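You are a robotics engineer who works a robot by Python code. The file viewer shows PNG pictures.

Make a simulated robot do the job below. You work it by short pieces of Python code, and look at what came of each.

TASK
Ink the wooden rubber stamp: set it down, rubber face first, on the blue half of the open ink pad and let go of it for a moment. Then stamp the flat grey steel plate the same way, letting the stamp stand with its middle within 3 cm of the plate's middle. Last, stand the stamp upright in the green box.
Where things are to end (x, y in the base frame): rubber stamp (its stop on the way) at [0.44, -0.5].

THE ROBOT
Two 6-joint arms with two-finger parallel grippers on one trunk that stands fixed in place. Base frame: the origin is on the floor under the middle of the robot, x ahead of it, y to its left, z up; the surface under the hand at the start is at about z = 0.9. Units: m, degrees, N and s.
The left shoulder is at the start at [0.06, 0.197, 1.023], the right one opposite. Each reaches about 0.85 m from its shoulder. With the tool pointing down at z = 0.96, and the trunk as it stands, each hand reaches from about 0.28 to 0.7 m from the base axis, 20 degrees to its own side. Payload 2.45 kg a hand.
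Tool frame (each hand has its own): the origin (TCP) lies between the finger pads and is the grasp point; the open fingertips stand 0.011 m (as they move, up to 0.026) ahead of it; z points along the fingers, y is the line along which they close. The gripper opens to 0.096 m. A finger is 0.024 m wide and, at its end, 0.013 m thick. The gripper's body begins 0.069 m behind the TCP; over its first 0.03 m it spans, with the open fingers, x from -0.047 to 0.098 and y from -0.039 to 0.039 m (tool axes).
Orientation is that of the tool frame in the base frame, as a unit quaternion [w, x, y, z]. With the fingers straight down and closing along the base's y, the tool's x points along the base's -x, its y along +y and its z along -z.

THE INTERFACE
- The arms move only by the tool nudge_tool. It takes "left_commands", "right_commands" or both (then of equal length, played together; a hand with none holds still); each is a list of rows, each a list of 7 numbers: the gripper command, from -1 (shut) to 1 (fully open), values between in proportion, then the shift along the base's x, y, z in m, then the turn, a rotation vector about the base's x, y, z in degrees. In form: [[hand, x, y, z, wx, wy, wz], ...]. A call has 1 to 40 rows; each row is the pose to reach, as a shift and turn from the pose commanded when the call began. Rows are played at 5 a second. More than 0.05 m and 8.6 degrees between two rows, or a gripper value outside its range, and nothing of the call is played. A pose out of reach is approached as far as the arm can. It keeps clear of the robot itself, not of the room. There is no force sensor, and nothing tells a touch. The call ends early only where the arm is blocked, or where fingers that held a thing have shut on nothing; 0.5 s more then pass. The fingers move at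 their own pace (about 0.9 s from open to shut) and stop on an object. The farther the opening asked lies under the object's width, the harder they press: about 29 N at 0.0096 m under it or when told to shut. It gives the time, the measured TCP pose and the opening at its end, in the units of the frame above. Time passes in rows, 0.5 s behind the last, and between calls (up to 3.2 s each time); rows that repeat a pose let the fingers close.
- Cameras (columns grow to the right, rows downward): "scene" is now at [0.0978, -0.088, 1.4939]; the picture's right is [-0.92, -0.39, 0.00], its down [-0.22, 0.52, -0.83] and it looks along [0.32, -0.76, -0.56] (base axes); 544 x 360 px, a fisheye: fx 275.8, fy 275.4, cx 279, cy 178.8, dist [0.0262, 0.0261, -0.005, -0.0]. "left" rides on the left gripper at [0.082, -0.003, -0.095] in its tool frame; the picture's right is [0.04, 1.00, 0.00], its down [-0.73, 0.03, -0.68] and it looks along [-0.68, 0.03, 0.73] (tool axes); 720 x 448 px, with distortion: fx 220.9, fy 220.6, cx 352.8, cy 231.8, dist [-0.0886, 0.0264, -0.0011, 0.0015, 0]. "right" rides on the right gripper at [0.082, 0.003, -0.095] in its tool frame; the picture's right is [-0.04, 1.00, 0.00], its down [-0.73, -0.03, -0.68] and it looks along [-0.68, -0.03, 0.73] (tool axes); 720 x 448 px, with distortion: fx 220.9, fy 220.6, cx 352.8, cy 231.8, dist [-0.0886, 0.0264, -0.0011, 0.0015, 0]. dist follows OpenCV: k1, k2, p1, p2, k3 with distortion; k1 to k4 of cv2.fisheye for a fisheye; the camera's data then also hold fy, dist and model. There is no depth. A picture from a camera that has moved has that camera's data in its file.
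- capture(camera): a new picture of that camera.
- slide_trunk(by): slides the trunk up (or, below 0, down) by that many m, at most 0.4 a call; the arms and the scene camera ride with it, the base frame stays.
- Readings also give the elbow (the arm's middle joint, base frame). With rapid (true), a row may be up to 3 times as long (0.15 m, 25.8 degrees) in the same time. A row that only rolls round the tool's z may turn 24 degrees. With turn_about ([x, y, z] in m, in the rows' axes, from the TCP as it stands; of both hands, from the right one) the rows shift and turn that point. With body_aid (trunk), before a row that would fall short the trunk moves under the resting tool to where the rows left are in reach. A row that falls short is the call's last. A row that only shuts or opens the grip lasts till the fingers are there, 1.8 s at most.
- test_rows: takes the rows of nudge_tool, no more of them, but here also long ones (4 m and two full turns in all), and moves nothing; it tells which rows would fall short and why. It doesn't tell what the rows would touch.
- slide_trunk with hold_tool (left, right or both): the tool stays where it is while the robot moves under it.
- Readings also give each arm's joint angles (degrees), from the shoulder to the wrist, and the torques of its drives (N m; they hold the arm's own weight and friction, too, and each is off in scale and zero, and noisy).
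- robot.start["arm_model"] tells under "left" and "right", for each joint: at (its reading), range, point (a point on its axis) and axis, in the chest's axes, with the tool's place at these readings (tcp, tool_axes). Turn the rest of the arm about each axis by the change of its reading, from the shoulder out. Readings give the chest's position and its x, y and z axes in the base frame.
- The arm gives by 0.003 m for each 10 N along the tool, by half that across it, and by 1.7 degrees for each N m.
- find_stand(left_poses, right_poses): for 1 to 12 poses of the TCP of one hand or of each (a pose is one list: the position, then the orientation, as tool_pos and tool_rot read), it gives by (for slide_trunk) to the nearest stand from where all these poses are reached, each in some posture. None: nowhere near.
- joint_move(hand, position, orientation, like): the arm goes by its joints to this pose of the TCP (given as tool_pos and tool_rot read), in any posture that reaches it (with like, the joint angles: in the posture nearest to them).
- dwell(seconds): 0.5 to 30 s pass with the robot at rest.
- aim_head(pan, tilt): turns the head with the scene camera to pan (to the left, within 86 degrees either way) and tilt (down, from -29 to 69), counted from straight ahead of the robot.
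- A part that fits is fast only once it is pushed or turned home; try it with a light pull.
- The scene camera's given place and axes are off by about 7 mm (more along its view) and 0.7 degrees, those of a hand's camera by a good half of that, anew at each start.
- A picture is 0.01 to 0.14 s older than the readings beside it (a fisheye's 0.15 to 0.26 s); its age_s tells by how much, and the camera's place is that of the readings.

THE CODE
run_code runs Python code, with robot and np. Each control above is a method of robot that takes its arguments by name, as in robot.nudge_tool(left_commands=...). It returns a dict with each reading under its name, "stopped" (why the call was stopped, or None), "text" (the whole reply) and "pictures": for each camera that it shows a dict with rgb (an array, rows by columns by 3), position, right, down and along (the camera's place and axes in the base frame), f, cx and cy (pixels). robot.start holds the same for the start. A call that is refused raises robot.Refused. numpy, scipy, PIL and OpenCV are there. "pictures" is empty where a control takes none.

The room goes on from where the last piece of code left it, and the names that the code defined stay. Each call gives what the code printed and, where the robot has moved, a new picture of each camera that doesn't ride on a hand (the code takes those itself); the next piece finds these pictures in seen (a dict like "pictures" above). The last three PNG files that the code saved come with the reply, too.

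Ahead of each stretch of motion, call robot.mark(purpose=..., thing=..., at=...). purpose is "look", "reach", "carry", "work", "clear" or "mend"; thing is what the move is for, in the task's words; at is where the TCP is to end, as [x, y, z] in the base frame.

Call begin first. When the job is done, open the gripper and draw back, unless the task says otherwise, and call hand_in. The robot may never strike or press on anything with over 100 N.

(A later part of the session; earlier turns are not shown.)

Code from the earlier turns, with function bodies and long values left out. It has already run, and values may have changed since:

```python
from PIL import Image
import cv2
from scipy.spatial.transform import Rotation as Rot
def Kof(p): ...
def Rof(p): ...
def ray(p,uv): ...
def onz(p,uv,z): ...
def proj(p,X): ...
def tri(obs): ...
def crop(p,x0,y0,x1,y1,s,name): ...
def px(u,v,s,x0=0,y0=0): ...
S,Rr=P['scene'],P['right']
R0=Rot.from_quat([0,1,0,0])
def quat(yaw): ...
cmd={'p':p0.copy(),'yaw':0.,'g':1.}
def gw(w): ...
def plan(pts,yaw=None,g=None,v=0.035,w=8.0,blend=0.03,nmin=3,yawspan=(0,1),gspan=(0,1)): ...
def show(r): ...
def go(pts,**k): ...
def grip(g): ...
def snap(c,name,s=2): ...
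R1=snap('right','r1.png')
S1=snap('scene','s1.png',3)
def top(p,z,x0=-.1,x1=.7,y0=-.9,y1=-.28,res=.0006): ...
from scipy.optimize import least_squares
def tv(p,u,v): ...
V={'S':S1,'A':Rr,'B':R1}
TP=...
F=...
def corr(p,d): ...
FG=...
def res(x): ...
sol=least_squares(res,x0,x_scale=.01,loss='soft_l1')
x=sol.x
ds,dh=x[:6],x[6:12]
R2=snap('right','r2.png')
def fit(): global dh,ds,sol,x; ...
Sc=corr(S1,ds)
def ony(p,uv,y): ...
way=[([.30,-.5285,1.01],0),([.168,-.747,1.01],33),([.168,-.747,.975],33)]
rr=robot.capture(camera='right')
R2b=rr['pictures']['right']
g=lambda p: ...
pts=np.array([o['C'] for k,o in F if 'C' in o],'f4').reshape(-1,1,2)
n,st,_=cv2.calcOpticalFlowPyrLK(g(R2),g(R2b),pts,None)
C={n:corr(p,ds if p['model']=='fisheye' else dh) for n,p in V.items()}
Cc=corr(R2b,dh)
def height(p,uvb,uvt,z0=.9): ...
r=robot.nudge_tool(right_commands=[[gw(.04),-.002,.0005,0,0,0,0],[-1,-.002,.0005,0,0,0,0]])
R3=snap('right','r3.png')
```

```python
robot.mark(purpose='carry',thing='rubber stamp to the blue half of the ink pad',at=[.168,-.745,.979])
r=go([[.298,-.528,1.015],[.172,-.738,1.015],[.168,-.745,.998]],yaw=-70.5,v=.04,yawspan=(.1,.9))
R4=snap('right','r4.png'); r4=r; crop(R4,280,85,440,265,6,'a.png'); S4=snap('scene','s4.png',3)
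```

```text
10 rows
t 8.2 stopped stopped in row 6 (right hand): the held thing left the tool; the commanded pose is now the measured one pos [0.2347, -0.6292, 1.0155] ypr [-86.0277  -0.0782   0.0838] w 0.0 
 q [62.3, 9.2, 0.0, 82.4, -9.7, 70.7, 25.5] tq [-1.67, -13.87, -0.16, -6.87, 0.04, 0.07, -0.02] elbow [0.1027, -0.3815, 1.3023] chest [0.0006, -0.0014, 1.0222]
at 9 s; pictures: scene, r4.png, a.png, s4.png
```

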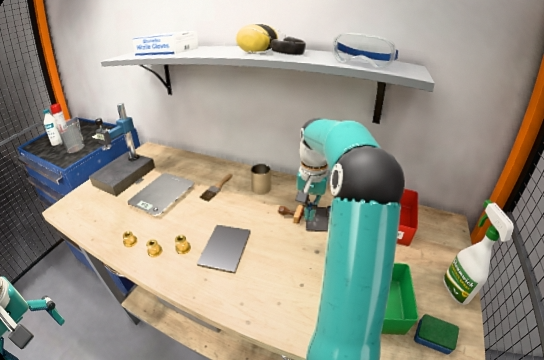

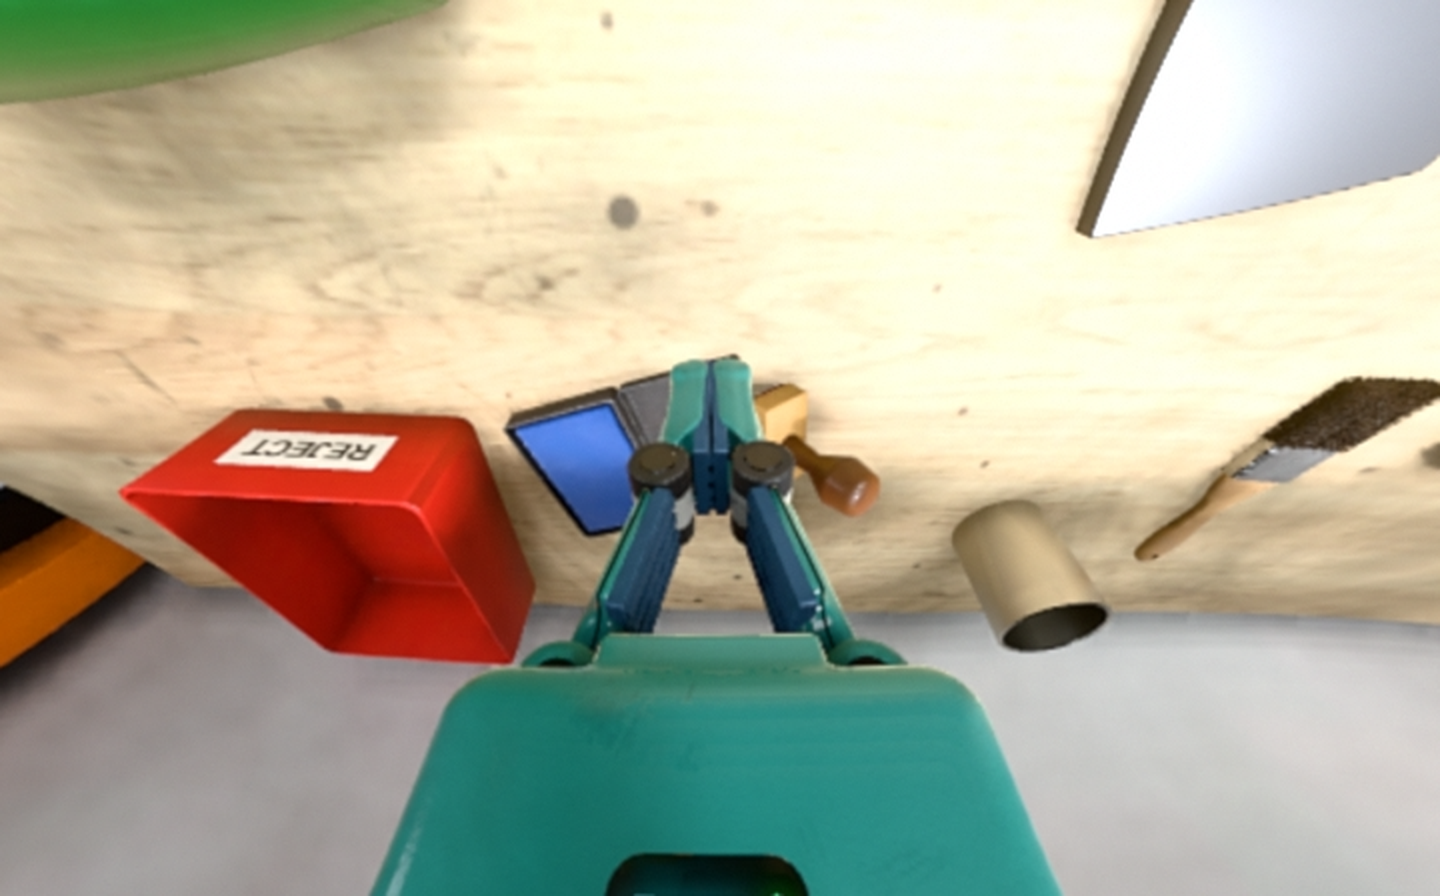

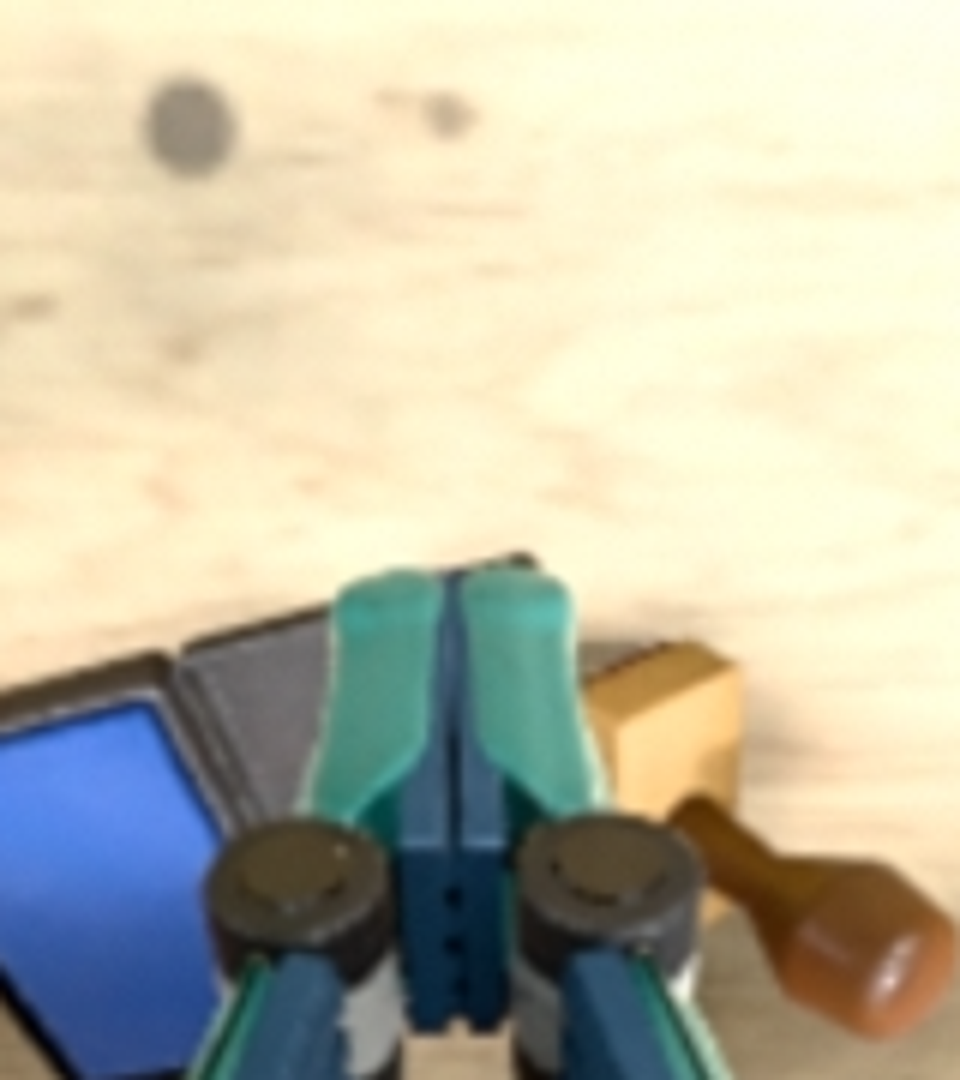

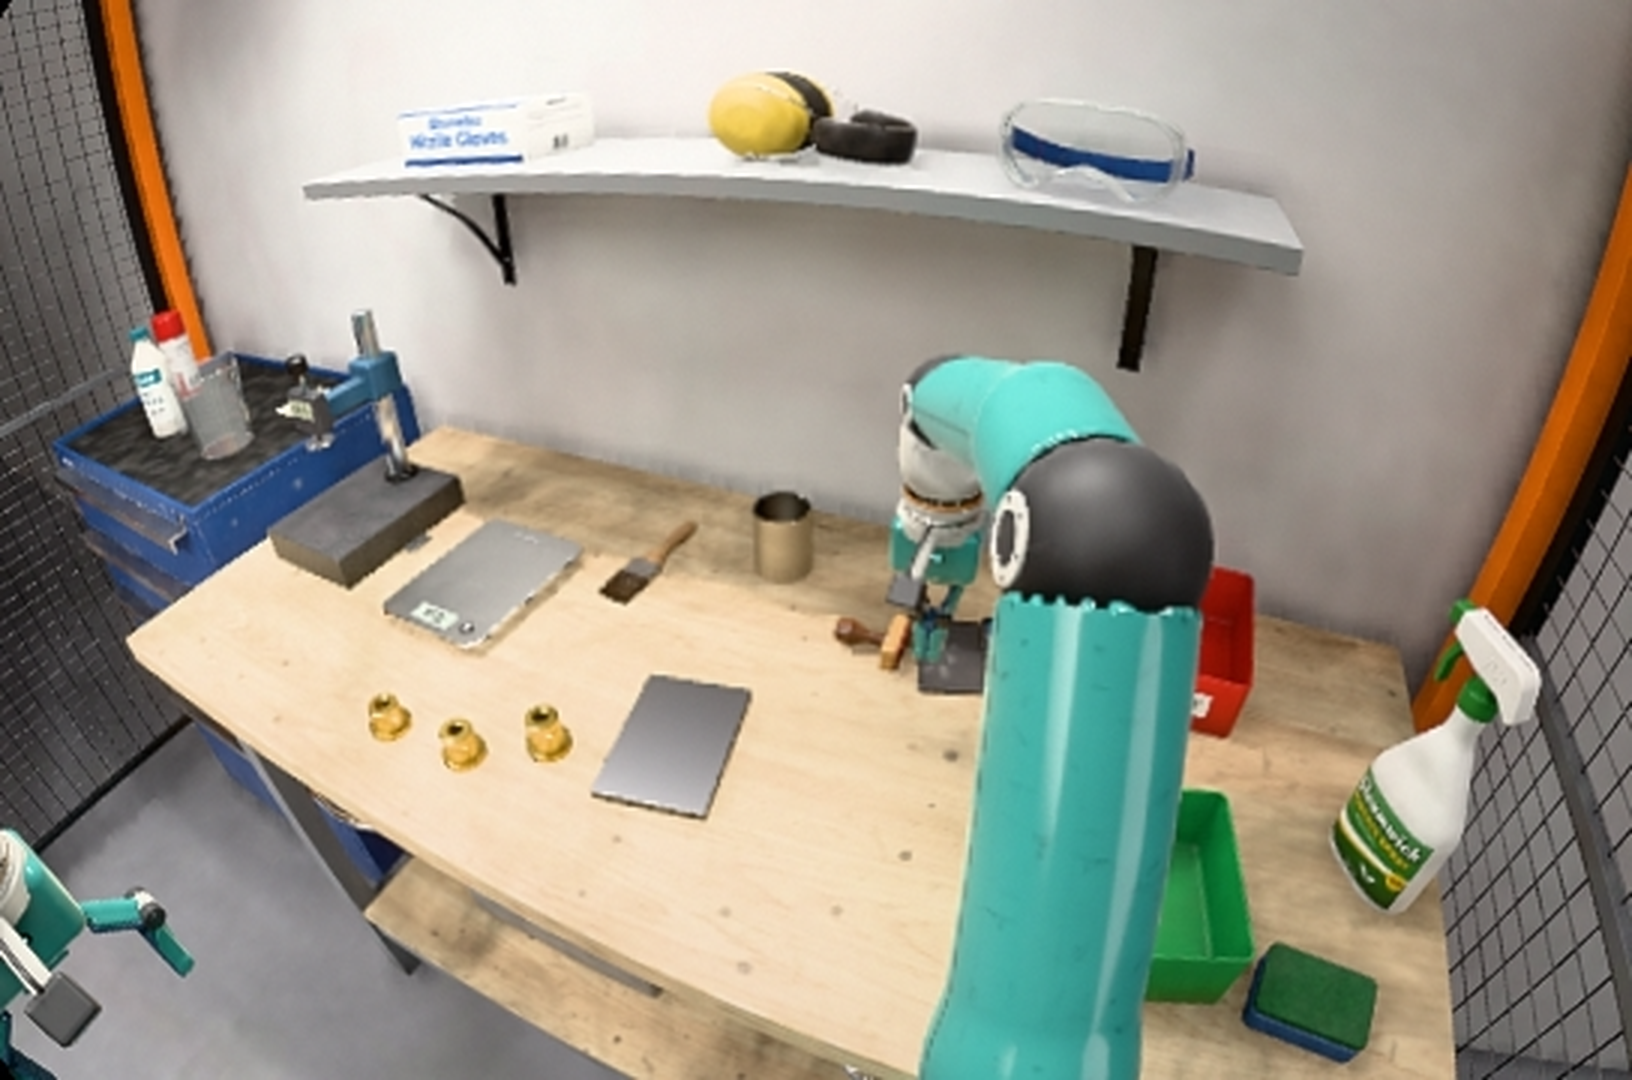

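```python
print(r4['text'])
R5=snap('right','r5.png'); S5=robot.capture(camera='scene')['pictures']['scene']
crop(R5,360,175,455,270,11,'a.png'); crop(S5,265,190,335,240,16,'b.png')
print({k:v for k,v in R5.items() if k in('position','right','along','age_s')},{k:v for k,v in R4.items() if k in('position','right','along','age_s')})
```

```text
time_s: 8.2
left_tool_pos: [0.5082, -0.0238, 1.0999]
left_tool_rot: [0.0, 0.0, 1.0, 0.0]
left_gripper_width: 0.096
left_joint angles: [-34.7, 43.8, 0.0, 55.7, -16.4, 92.2, 35.7]
left_joint torques: [-5.6, -15.13, -0.74, -4.6, 0.12, -0.02, -0.16]
left_elbow: [0.2714, 0.1349, 1.2783]
right_tool_pos: [0.2347, -0.6292, 1.0155]
right_tool_rot: [0.0, 0.682, 0.731, 0.001]
right_gripper_width: 0.0
right_joint angles: [62.3, 9.2, 0.0, 82.4, -9.7, 70.7, 25.5]
right_joint torques: [-1.67, -13.87, -0.16, -6.87, 0.04, 0.07, -0.02]
right_elbow: [0.1027, -0.3815, 1.3023]
right joints allow a turn about the tool's z of: [140.0, -190.0]
trunk travel left (down, up): [-0.498, 0.092]
chest position: [0.0006, -0.0014, 1.0222]
chest axes: [[1.0, 0.0, -0.0004], [0.0, 1.0, 0.0003], [0.0004, -0.0003, 1.0]]
head pan, tilt: [-67.2, 34.1]
stopped in row 6 (right hand): the held thing left the tool; the commanded pose is now the measured one
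{'position': array([ 0.2334, -0.5477,  1.1103]), 'right': array([0.9996, 0.0308, 0.0009]), 'along': array([ 0.0216, -0.6786, -0.7342]), 'age_s': 0.034} {'position': array([ 0.233 , -0.5481,  1.1103]), 'right': array([0.9996, 0.0313, 0.0013]), 'along': array([ 0.0221, -0.678 , -0.7347]), 'age_s': 0.036}
at 9 s; pictures: r5.png, a.png, b.png
```

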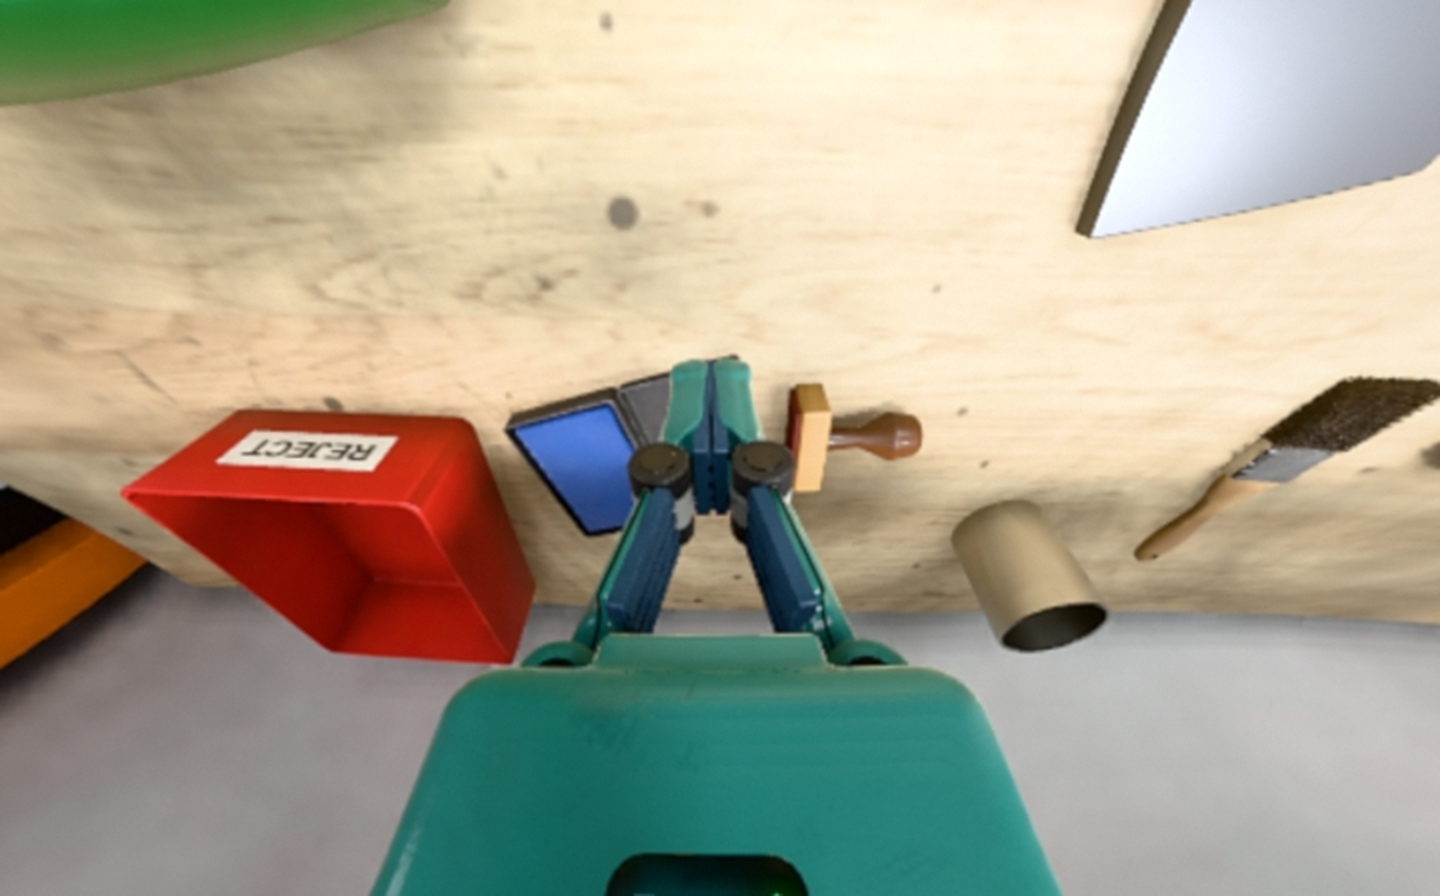

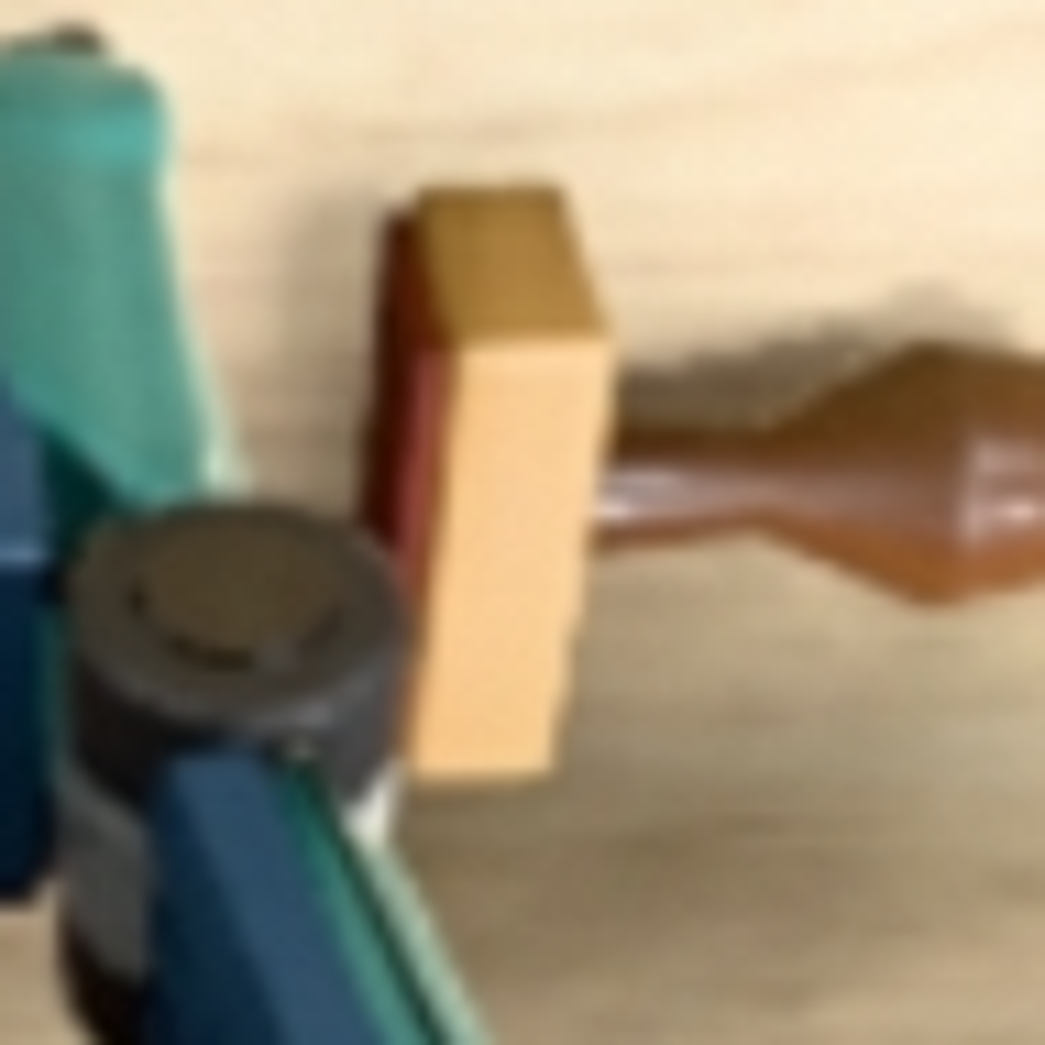

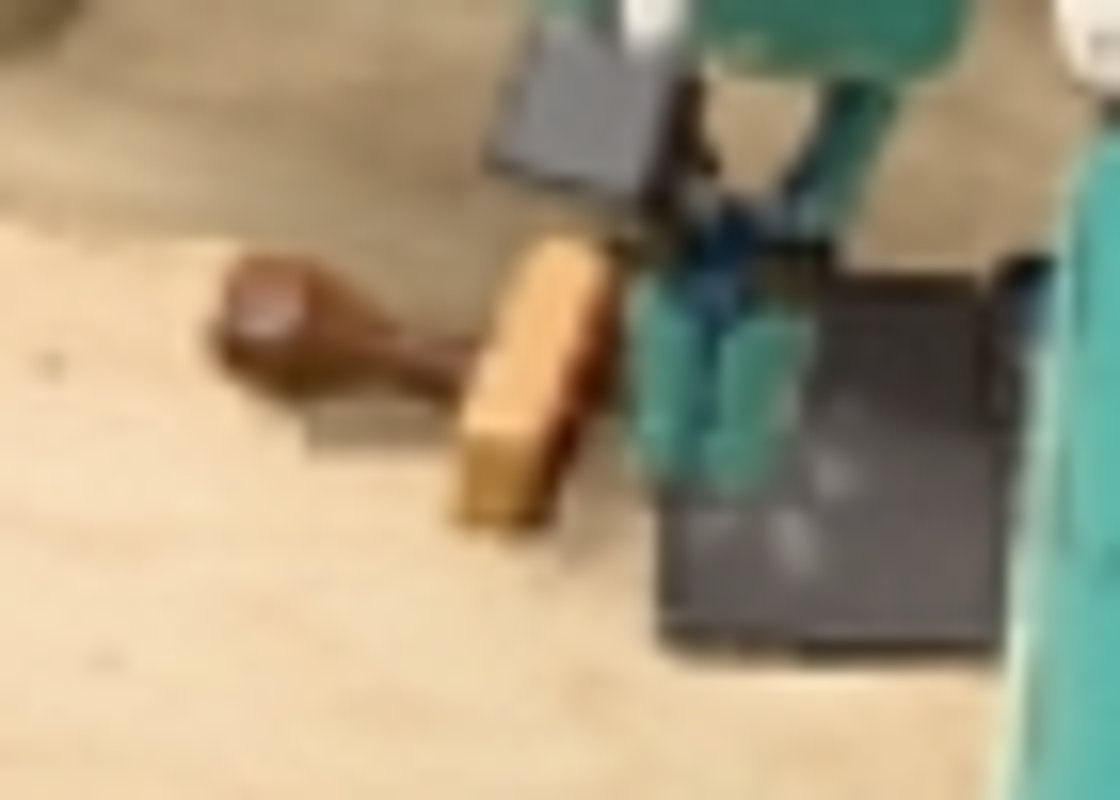

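```python
Image.fromarray(top(R5,.9)).save('a.png')
crop(R5,245,170,345,275,10,'b.png'); crop(R5,385,180,475,255,12,'c.png')
```

```text
at 9 s; pictures: a.png, b.png, c.png
```

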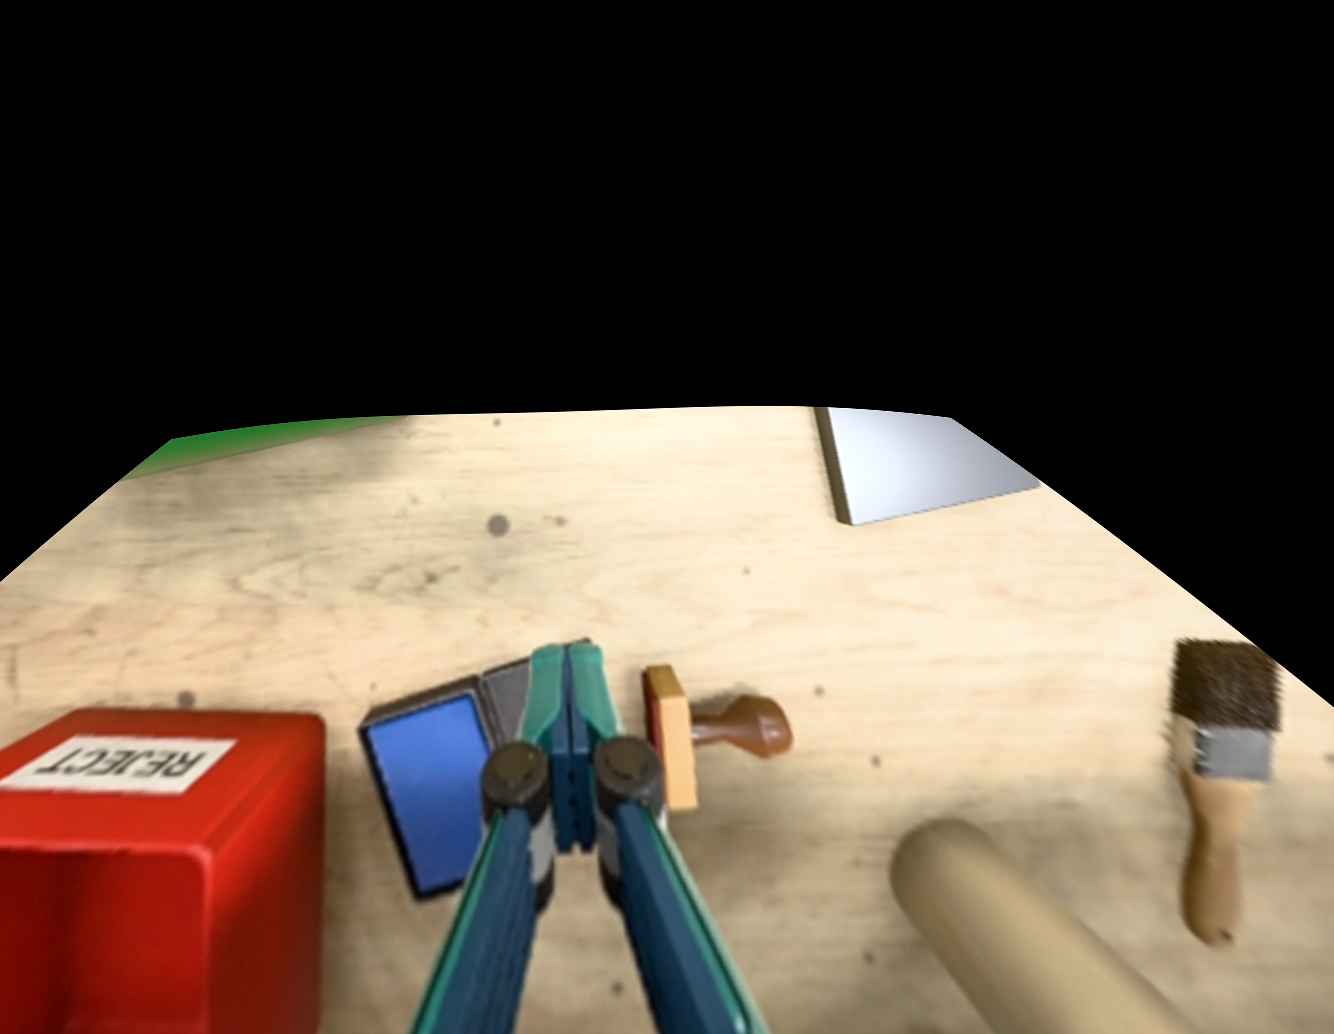

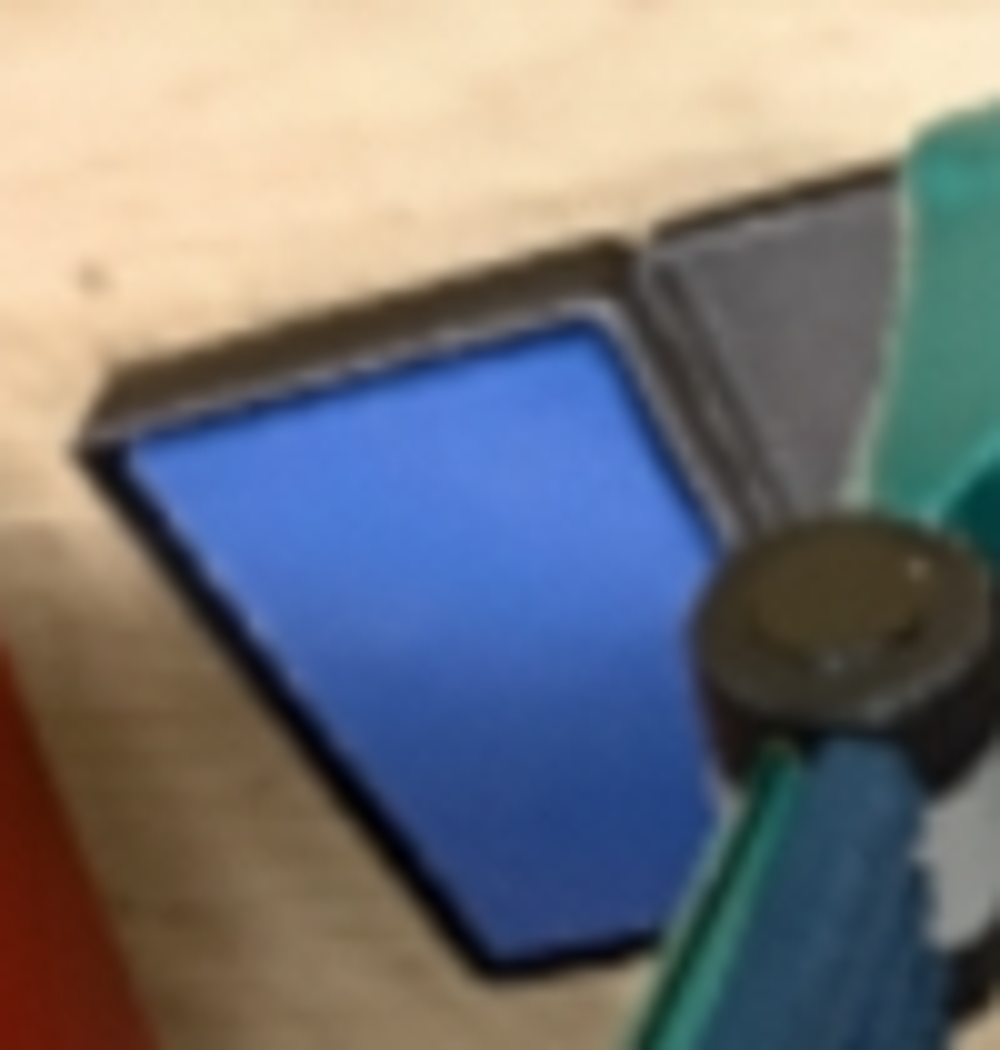

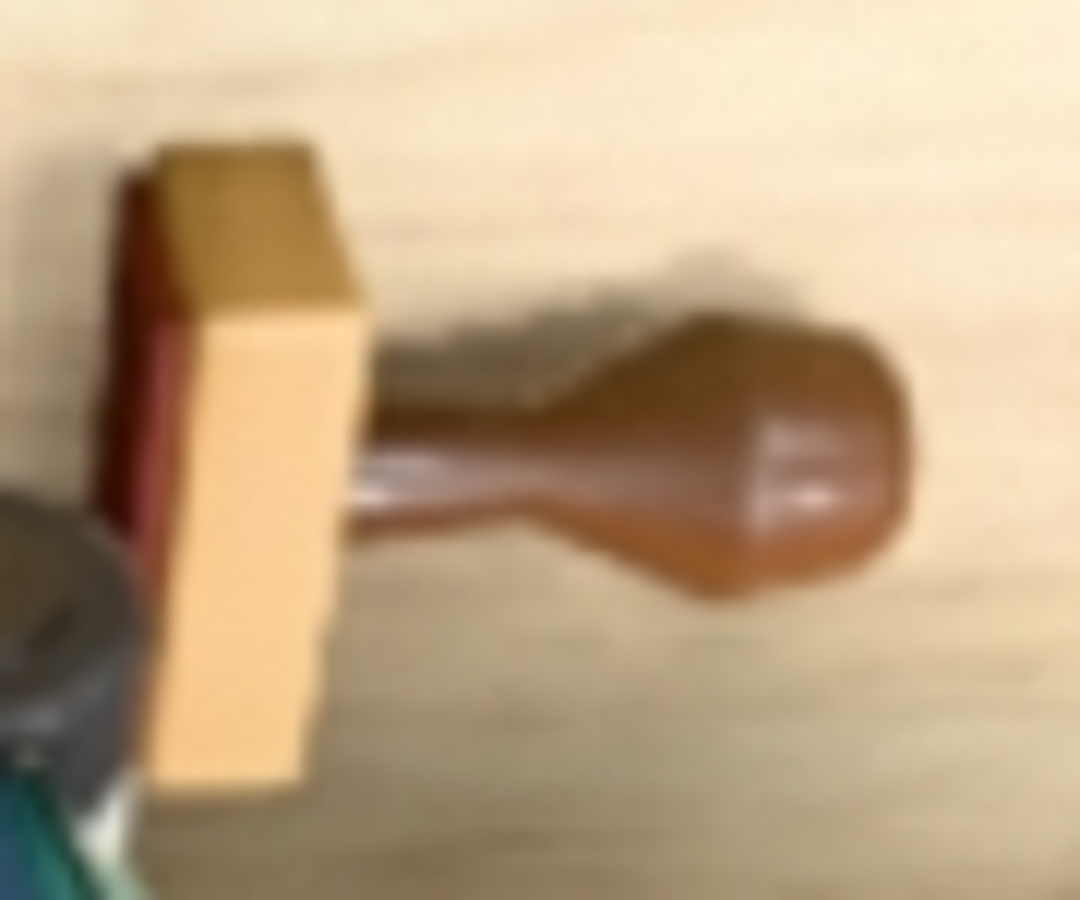

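```python
V['D']=R5
for i,uv in [(5,(497,422)),(6,(560,521)),(7,(746,571)),(8,(819,691)),(9,(617,988)),(11,(853,525)),(12,(1040,486)),(18,(876,761))]: F[i][1]['D']=tv(R5,*uv)
F.append(('t',dict(S=tv(S1,497,534),D=tv(R5,498,525))))
F.append(('t',dict(B=tv(R1,187,696),D=tv(R5,186,699))))
F.append(('t',dict(A=tv(Rr,862,949),D=tv(R5,869,957))))
def res2(x):
    ds,dh,zt,th,fz,fx=x[:6],x[6:12],x[12],x[13],x[14:16],x[16]; nv=len(V); dv=x[17:17+6*nv].reshape(-1,6); X=x[17+6*nv:].reshape(-1,3)
    C0={n:corr(p,ds if p['model']=='fisheye' else dh) for n,p in V.items()}
    C={n:corr(p,d) for (n,p),d in zip(C0.items(),dv)}
    r=[ds[:3]/.005,ds[3:]/.008,dh[:3]/.003,dh[3:]/.005,[(zt-.9)/.01,(th-.011)/.001,(fz[0]-.011)/.001,(fz[1]-.018)/.006,(fx-.011)/.002],(dv/[.0005,.0005,.0005,.002,.002,.002]).ravel()]
    for n in V:
        idx=[i for i,(k,o) in enumerate(F) if n in o]
        r.append(((proj(C[n],X[idx])-np.array([F[i][1][n] for i in idx]))/np.array([[.3 if F[i][0]=='t' else .7] for i in idx])).ravel())
    for (k,o),Xi in zip(F,X):
        if k=='t': r.append([(Xi[2]-zt)/1e-4])
        if k=='p': r.append([(Xi[2]-zt-th)/1e-4])
    for n,uv,sx,y,i in FG: r.append((proj(C0[n],TP[n][0]+TP[n][1]@[sx*fx,y,fz[i]])[0]-px(*uv,2))/2)
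    return np.concatenate(r)
def fit():
    global x,ds,dh,sol,zt,CV
    nv=len(V)
    x0=np.r_[np.zeros(12),.9,.011,.011,.018,.011,np.zeros(6*nv),np.concatenate([onz(V[list(o)[0]],list(o.values())[0],.9 if k=='t' else .911) for k,o in F])]
    sol=least_squares(res2,x0,x_scale=.01,loss='soft_l1',max_nfev=40); x=sol.x
    sd=np.sqrt(np.diag(np.linalg.inv(sol.jac.T@sol.jac)))
    print(x[:17],'\n',sd[:17],sol.cost); print(x[17:17+6*nv].reshape(-1,6)); print(x[17+6*nv:].reshape(-1,3)[10:])
    ds,dh,zt=x[:6],x[6:12],x[12]
    CV={n:corr(corr(p,ds if p['model']=='fisheye' else dh),d) for (n,p),d in zip(V.items(),x[17:17+6*nv].reshape(-1,6))}
fit()
D=CV['D']; q=lambda a:px(*a,12,385,180)
print('block w',height(D,q((157,143)),q((203,315)),zt),height(D,q((315,140)),q((370,307)),zt))
c=np.array([onz(D,q(a),zt+.028) for a in [(203,315),(370,307),(303,785),(147,788)]]); print(c,c.mean(0))
print('knob',[onz(D,q(a),zt+.0145) for a in [(910,452),(720,457),(530,465)]],'rubber',onz(D,q((158,325)),zt+.026))
q=lambda a:px(*a,10,245,170)
print('pad h',height(D,q((112,368)),q((72,445)),zt),height(D,q((625,232)),q((615,295)),zt))
c=np.array([onz(D,q(a),zt+.013) for a in [(122,450),(595,325),(492,960)]]); print(c,(c[1]+c[2])/2)
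print([tri([(D,q(a)),(CV['B'],px(*b,10,275,225))]) for a,b in [((122,450),(108,494)),((595,325),(370,350)),((492,960),(483,738))]])
print('red',height(D,px(470,418,2),px(422,508,2),zt),'cup',onz(D,px(1000,501,2),zt),onz(D,px(953,540,2),zt))
```

```text
[-0.0013  0.0034  0.     -0.0024  0.0026 -0.0031 -0.0014  0.0012  0.0009
 -0.0018 -0.0018 -0.0066  0.8957  0.0115  0.0108  0.0233  0.0113] 
 [0.0032 0.0031 0.0026 0.004  0.0043 0.0042 0.0006 0.0009 0.0012 0.0025
 0.0029 0.0029 0.0021 0.0007 0.001  0.0017 0.0005] 49.33859564545785
[[-0.      0.      0.     -0.0002  0.0002 -0.0003]
 [-0.0002 -0.0001  0.0001 -0.0002  0.0005 -0.0004]
 [ 0.0001  0.0004 -0.0002 -0.0003  0.0009  0.0005]
 [-0.0002 -0.0011  0.0012  0.0009 -0.0015 -0.001 ]
 [ 0.0001  0.0002 -0.0007 -0.0003 -0.0009 -0.0001]]
[[ 0.3695 -0.4408  0.9072]
 [ 0.4032 -0.5942  0.9072]
 [ 0.51   -0.5715  0.9072]
 [ 0.4748 -0.4171  0.9072]
 [ 0.287  -0.7638  0.9046]
 [ 0.3001 -0.5297  0.9571]
 [ 0.2934 -0.4964  0.9148]
 [ 0.321  -0.5043  0.9112]
 [ 0.4273 -0.7416  0.8957]
 [ 0.0971 -0.5518  0.9456]
 [ 0.1439 -0.5283  0.9005]
 [ 0.1954 -0.598   0.8957]
 [ 0.0019 -0.7069  0.8957]
 [ 0.4235 -0.8616  0.8957]]
block w (array([ 0.2866, -0.684 ,  0.8957]), np.float64(0.027600000000000003), np.float64(0.019324882504964017)) (array([ 0.3016, -0.683 ,  0.8957]), np.float64(0.0268), np.float64(0.25277139471041754))
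[[ 0.2865 -0.6837  0.9237]
 [ 0.301  -0.6822  0.9237]
 [ 0.3077 -0.7423  0.9237]
 [ 0.2917 -0.7433  0.9237]] [ 0.2967 -0.7129  0.9237]
knob [array([ 0.3639, -0.7069,  0.9102]), array([ 0.3449, -0.7083,  0.9102]), array([ 0.3261, -0.7101,  0.9102])] rubber [ 0.2833 -0.6864  0.9217]
pad h (array([ 0.1172, -0.711 ,  0.8957]), np.float64(0.015000000000000001), np.float64(0.19051393567558433)) (array([ 0.1829, -0.6896,  0.8957]), np.float64(0.0122), np.float64(0.8106838928988366))
[[ 0.1221 -0.7133  0.9087]
 [ 0.1812 -0.6935  0.9087]
 [ 0.1524 -0.8083  0.9087]] [ 0.1668 -0.7509  0.9087]
[(array([ 0.1249, -0.7092,  0.9139]), [array([0., 0.]), array([-0., -0.])]), (array([ 0.1803, -0.6937,  0.9072]), [array([-0.6, -0.6]), array([0.5, 0.3])]), (array([ 0.1507, -0.815 ,  0.904 ]), [array([0.1, 0.2]), array([-0.1, -0.2])])]
red (array([ 0.089 , -0.7155,  0.8957]), np.float64(0.07200000000000001), np.float64(4.028087172005623)) cup [ 0.4577 -0.7781  0.8957] [ 0.4412 -0.8256  0.8957]
at 9 s; pictures: none, as the robot has not moved
```

```python
AM=robot.start['arm_model']['right']; chest=np.array([.0007,-.0013,1.0222])
J=[0,1,3,4,5,6]; lo=np.array(AM['range'])[J,0]; hi=np.array(AM['range'])[J,1]
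def fk(q):
    R=np.eye(3); t=np.zeros(3); pts=[]
    for j,qq in zip(J,q):
        p=np.array(AM['point'][j]); pts.append(R@p+t+chest); Rj=Rot.from_rotvec(np.array(AM['axis'][j])*np.radians(qq-AM['at'][j])).as_matrix()
        t=t+R@(p-Rj@p); R=R@Rj
    return R@AM['tcp']+t+chest, R@np.array(AM['tool_axes']).T, pts
def ik(p,R,q0):
    def f(q):
        a,b,_=fk(q); return np.r_[a-p,.2*Rot.from_matrix(b@R.as_matrix().T).as_rotvec()]
    s=least_squares(f,np.clip(q0,lo+.1,hi-.1),bounds=(lo,hi),xtol=1e-10,gtol=1e-12); return s.x,np.linalg.norm(s.fun)
def ori(yaw,lean):  # lean>0: wrist leans to the camera side
    return Rot.from_euler('z',yaw,degrees=True)*Rot.from_euler('y',-lean,degrees=True)*R0
qn=np.array(r4['right_joint angles'])[J]; print(fk(qn)[0], ori(0,30).apply([0,0,-1]))
def sim(way,q=qn,start=([.2347,-.6292,1.0155],-86,0)):
    a=start
    for b in way:
        em=0;dq=0
        for s in np.linspace(0,1,9)[1:]:
            q1,e=ik(np.array(a[0])*(1-s)+np.array(b[0])*s,ori(a[1]*(1-s)+b[1]*s,a[2]*(1-s)+b[2]*s),q); em=max(em,e); dq=max(dq,np.abs(q1-q).max()); q=q1
        print(b,np.round(q),round(em,4),round(dq),'wrist',np.round(fk(q)[2][4],3)); a=b
print('direct'); sim([([.305,-.712,.925],-175,20),([.308,-.712,.925],-175,25),([.31,-.712,.925],-175,30),([.31,-.712,.925],-175,35)])
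print('v2'); sim([([.296,-.712,.925],-175,0),([.30,-.60,.925],-90,0),([.30,-.587,.925],-90,35),([.25,-.65,1.0],-35,-10),([.185,-.742,.94],20,-55),([.168,-.748,.94],20,0),([.44,-.5,.94],15,0),([.03,-.48,.93],12,0)])
for a in (25,30,35):
    qq=ori(-175,a).as_quat(); print(a,robot.find_stand(right_poses=[[.308,-.711,.925,*map(float,[qq[3],*qq[:3]])]])['text'])
```

```text
[ 0.2344 -0.631   1.0196] [-0.5    0.     0.866]
direct
([0.305, -0.712, 0.925], -175, 20) [ 54.  46.  38. -29.  91. 123.] 0.0 17 wrist [ 0.38  -0.705  1.133]
([0.308, -0.712, 0.925], -175, 25) [ 52.  51.  29. -33.  98. 122.] 0.0 1 wrist [ 0.401 -0.704  1.126]
([0.31, -0.712, 0.925], -175, 30) [ 51.  59.  13. -39. 107. 118.] 0.0016 6 wrist [ 0.419 -0.7    1.117]
([0.31, -0.712, 0.925], -175, 35) [ 50.  61.  13. -43. 108. 118.] 0.0065 1 wrist [ 0.432 -0.693  1.107]
v2
([0.296, -0.712, 0.925], -175, 0) [ 62.  33.  57. -10.  72. 115.] 0.0 12 wrist [ 0.296 -0.712  1.147]
([0.3, -0.6, 0.925], -90, 0) [ 54.  17.  92. -14.  56.  42.] 0.0 9 wrist [ 0.3   -0.6    1.147]
([0.3, -0.587, 0.925], -90, 35) [ 42.   8. 122. -83.  38. 113.] 0.0 12 wrist [ 0.3   -0.46   1.107]
([0.25, -0.65, 1.0], -35, -10) [ 60.  21.  67. -14.  84. -23.] 0.0 31 wrist [ 0.282 -0.672  1.218]
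([0.185, -0.742, 0.94], 20, -55) [ 56.  40.  63. -64.  87. -56.] 0.0 8 wrist [ 0.356 -0.68   1.067]
([0.168, -0.748, 0.94], 20, 0) [ 77.  30.  58.  -5.  72. -96.] 0.0 8 wrist [ 0.168 -0.748  1.162]
([0.44, -0.5, 0.94], 15, 0) [ 32.  24.  86. -19.  61. -39.] 0.0 10 wrist [ 0.44  -0.5    1.162]
([0.03, -0.48, 0.93], 12, 0) [  98.  -13.  134.    4.   39. -113.] 0.0 18 wrist [ 0.03  -0.48   1.152]
25 by: None
30 by: None
35 by: None
at 9 s; pictures: scene
```

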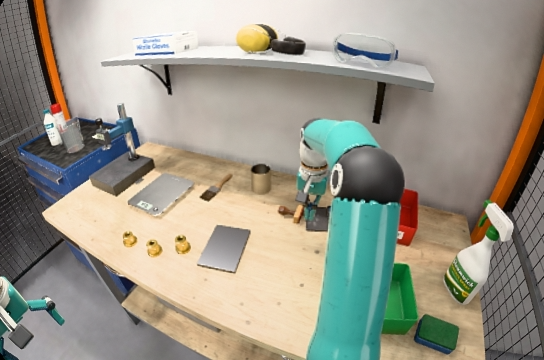

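```python
cmd=dict(p=np.array([.2347,-.6292,1.0155]),yaw=-86.03,lean=0.,g=-1.)
def plan(pts,yaw=None,lean=None,g=None,v=0.03,w=8.0,blend=0.03,nmin=3,yawspan=(0,1),leanspan=(0,1),gspan=(0,1)):
    pts=[cmd['p']]+[np.array(p,float) for p in pts]
    yaw=cmd['yaw'] if yaw is None else yaw; g=cmd['g'] if g is None else g; lean=cmd['lean'] if lean is None else lean
    D=[pts[0]]
    for i in range(1,len(pts)-1):
        a,b,c=pts[i-1:i+2]; la,lc=np.linalg.norm(b-a),np.linalg.norm(c-b)
        s=b+(a-b)/la*min(blend,la*.5); e=b+(c-b)/lc*min(blend,lc*.5)
        D+=[(1-t)**2*s+2*t*(1-t)*b+t*t*e for t in np.linspace(0,1,15)]
    D.append(pts[-1]); D=np.array(D)
    L=np.r_[0,np.cumsum(np.linalg.norm(np.diff(D,axis=0),axis=1)+1e-9)]
    tt=np.linspace(0,1,401); vel=np.minimum(1,np.minimum(tt,1-tt)/.25); vel=np.sin(vel*np.pi/2); ss=np.r_[0,np.cumsum((vel[1:]+vel[:-1])/2)]; ss/=ss[-1]
    for n in range(nmin,41):
        s=np.interp(np.arange(n+1)/n,tt,ss); sp=lambda a:np.clip((s-a[0])/(a[1]-a[0]),0,1)
        X=np.array([np.interp(s*L[-1],L,D[:,k]) for k in range(3)]).T
        O=[ori(a,b) for a,b in zip(cmd['yaw']+sp(yawspan)*(yaw-cmd['yaw']),cmd['lean']+sp(leanspan)*(lean-cmd['lean']))]
        if np.linalg.norm(np.diff(X,axis=0),axis=1).max()<=v and max(np.degrees((b*a.inv()).magnitude()) for a,b in zip(O,O[1:]))<=w: break
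    G=cmd['g']+sp(gspan)*(g-cmd['g'])
    rows=[[float(G[i]),*map(float,X[i]-cmd['p']),*map(float,(O[i]*O[0].inv()).as_rotvec(degrees=True))] for i in range(1,n+1)]
    plan.last=(X,O)
    return rows,dict(p=pts[-1].copy(),yaw=yaw,g=g,lean=lean)
def show(r):
    q=r['right_tool_rot']; e=(Rot.from_quat([*q[1:],q[0]])*R0.inv()).as_euler('ZYX',degrees=True)*[1,-1,1]
    print('t',r['time_s'],'stopped',r['stopped'],'pos',r['right_tool_pos'],'cmd',cmd['p'],'yaw,lean,roll',e,'w',r['right_gripper_width'],'\n q',r['right_joint angles'],'tq',r['right_joint torques'],'chest',r['chest position'])
a=dict(pts=[[.29,-.70,1.0],[.300,-.7115,.968]],yaw=-175,g=gw(.084),gspan=(0,.6),w=8.4)
t=robot.test_rows(right_commands=plan(**a)[0])['text']; print(t)
if 'every row' in t:
    robot.mark(purpose='mend',thing='fallen rubber stamp',at=[.300,-.7115,.931])
    r6=go(**a); R6=snap('right','r6.png'); crop(R6,270,100,440,260,6,'a.png')
```

```text
every row is in reach
13 rows
t 11.7 stopped None pos [0.3011, -0.7118, 0.9699] cmd [ 0.3    -0.7115  0.968 ] yaw,lean,roll [-175.0706    0.3435   -0.0148] w 0.084 
 q [60.5, 32.7, 0.0, 49.5, -10.2, 80.4, 114.8] tq [-2.83, -18.38, -0.17, -6.83, -0.04, -0.06, -0.04] chest [0.0007, -0.0011, 1.0222]
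at 12 s; pictures: scene, r6.png, a.png
```

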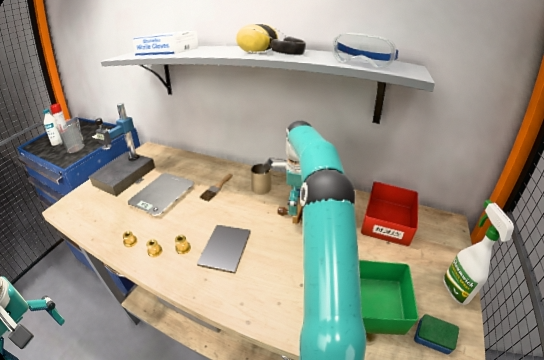

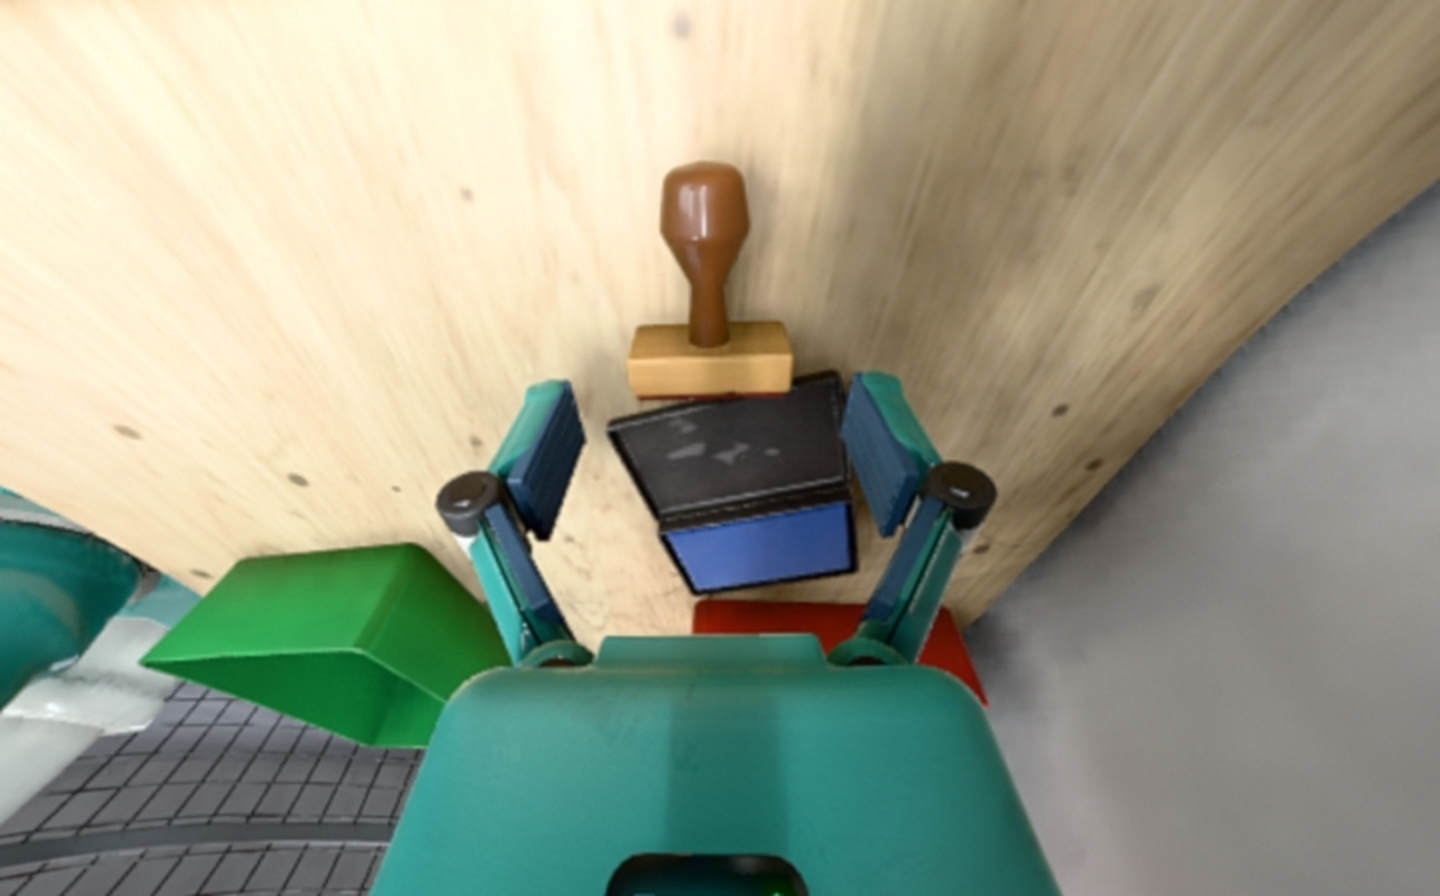

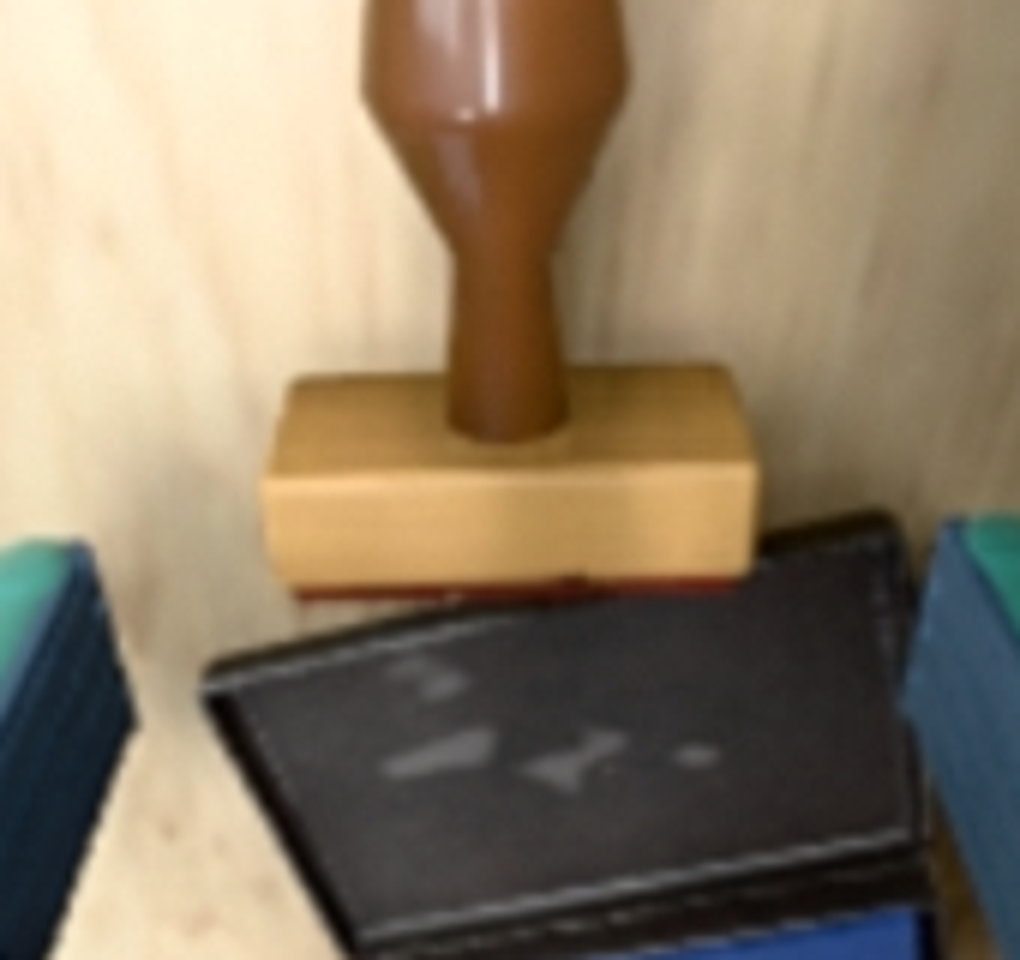

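```python
R6=robot.capture(camera='right')['pictures']['right']; S6=robot.capture(camera='scene')['pictures']['scene']
V['E']=R6
for i,uv in [(3,(127,432)),(4,(298,480)),(5,(396,489)),(6,(476,442)),(7,(466,194)),(8,(681,26)),(9,(1060,410))]: F[i][1]['E']=px(*uv,2)
F[19]=('f',dict(B=px(405,422,2),C=px(296,545,2),E=px(364,649,2)))
F[20][1]['E']=px(416,543,2)
qe=lambda a:px(*a,6,270,100); qd=lambda a:px(*a,12,385,180)
for a,b in [((370,307),(261,479)),((303,785),(759,462)),((203,315),(277,590)),((147,788),(753,577))]: F.append(('f',dict(D=qd(a),E=qe(b))))
for a,b,c in [((122,450),(108,494),(699,590)),((595,325),(370,350),(666,534)),((492,960),(483,738),(851,568)),(None,(738,632),(845,503))]:
    o=dict(B=px(*b,10,275,225),E=px(*c,2))
    if a: o['D']=px(*a,10,245,170)
    F.append(('f',o))
F.append(('t',dict(B=tv(R1,496,931),E=px(981,549,2)))) if False else None
fit(); E=CV['E']
print(tri([(CV['D'],qd((315,140))),(E,qe((290,379)))]))
crop(S6,345,245,435,345,10,'a.png'); crop(R6,310,225,445,310,9,'b.png')
```

```text
[-0.0027  0.0031  0.001  -0.0022  0.0033 -0.0046 -0.0008  0.0008  0.0004
 -0.005  -0.003  -0.008   0.8972  0.0112  0.0108  0.0233  0.0113] 
 [0.0032 0.0031 0.0022 0.0039 0.0042 0.0041 0.0005 0.0009 0.0011 0.002
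 0.0025 0.0025 0.0015 0.0006 0.001  0.0017 0.0005] 32.10215504448077
[[-0.      0.      0.     -0.0001  0.0002 -0.0003]
 [-0.0001 -0.0002  0.0001  0.0002  0.0011 -0.0003]
 [ 0.0001  0.0003 -0.0004  0.      0.0016  0.0006]
 [-0.0003 -0.0009  0.0007  0.0005 -0.0015 -0.0008]
 [ 0.0003  0.0003 -0.0014 -0.0003 -0.0002 -0.0003]
 [ 0.0002  0.      0.0001 -0.0009 -0.0009 -0.    ]]
[[ 0.3696 -0.4407  0.9084]
 [ 0.4034 -0.5936  0.9084]
 [ 0.5095 -0.5708  0.9084]
 [ 0.4748 -0.4168  0.9084]
 [ 0.2876 -0.7633  0.9056]
 [ 0.3006 -0.5291  0.9584]
 [ 0.2939 -0.4961  0.9158]
 [ 0.3214 -0.5039  0.9123]
 [ 0.4276 -0.7407  0.8972]
 [ 0.1424 -0.5292  0.9708]
 [ 0.145  -0.5279  0.9018]
 [ 0.1961 -0.5976  0.8972]
 [ 0.0026 -0.7068  0.8972]
 [ 0.424  -0.8609  0.8972]
 [ 0.3016 -0.6815  0.925 ]
 [ 0.3079 -0.74    0.9265]
 [ 0.2866 -0.6825  0.9262]
 [ 0.2919 -0.7421  0.9262]
 [ 0.1223 -0.7138  0.9102]
 [ 0.1815 -0.6929  0.9098]
 [ 0.1535 -0.8082  0.9103]
 [ 0.2133 -0.7879  0.9095]]
(array([ 0.3017, -0.6815,  0.8985]), [array([-0.1,  0. ]), array([-0.1, -0.1])])
at 12 s; pictures: a.png, b.png
```

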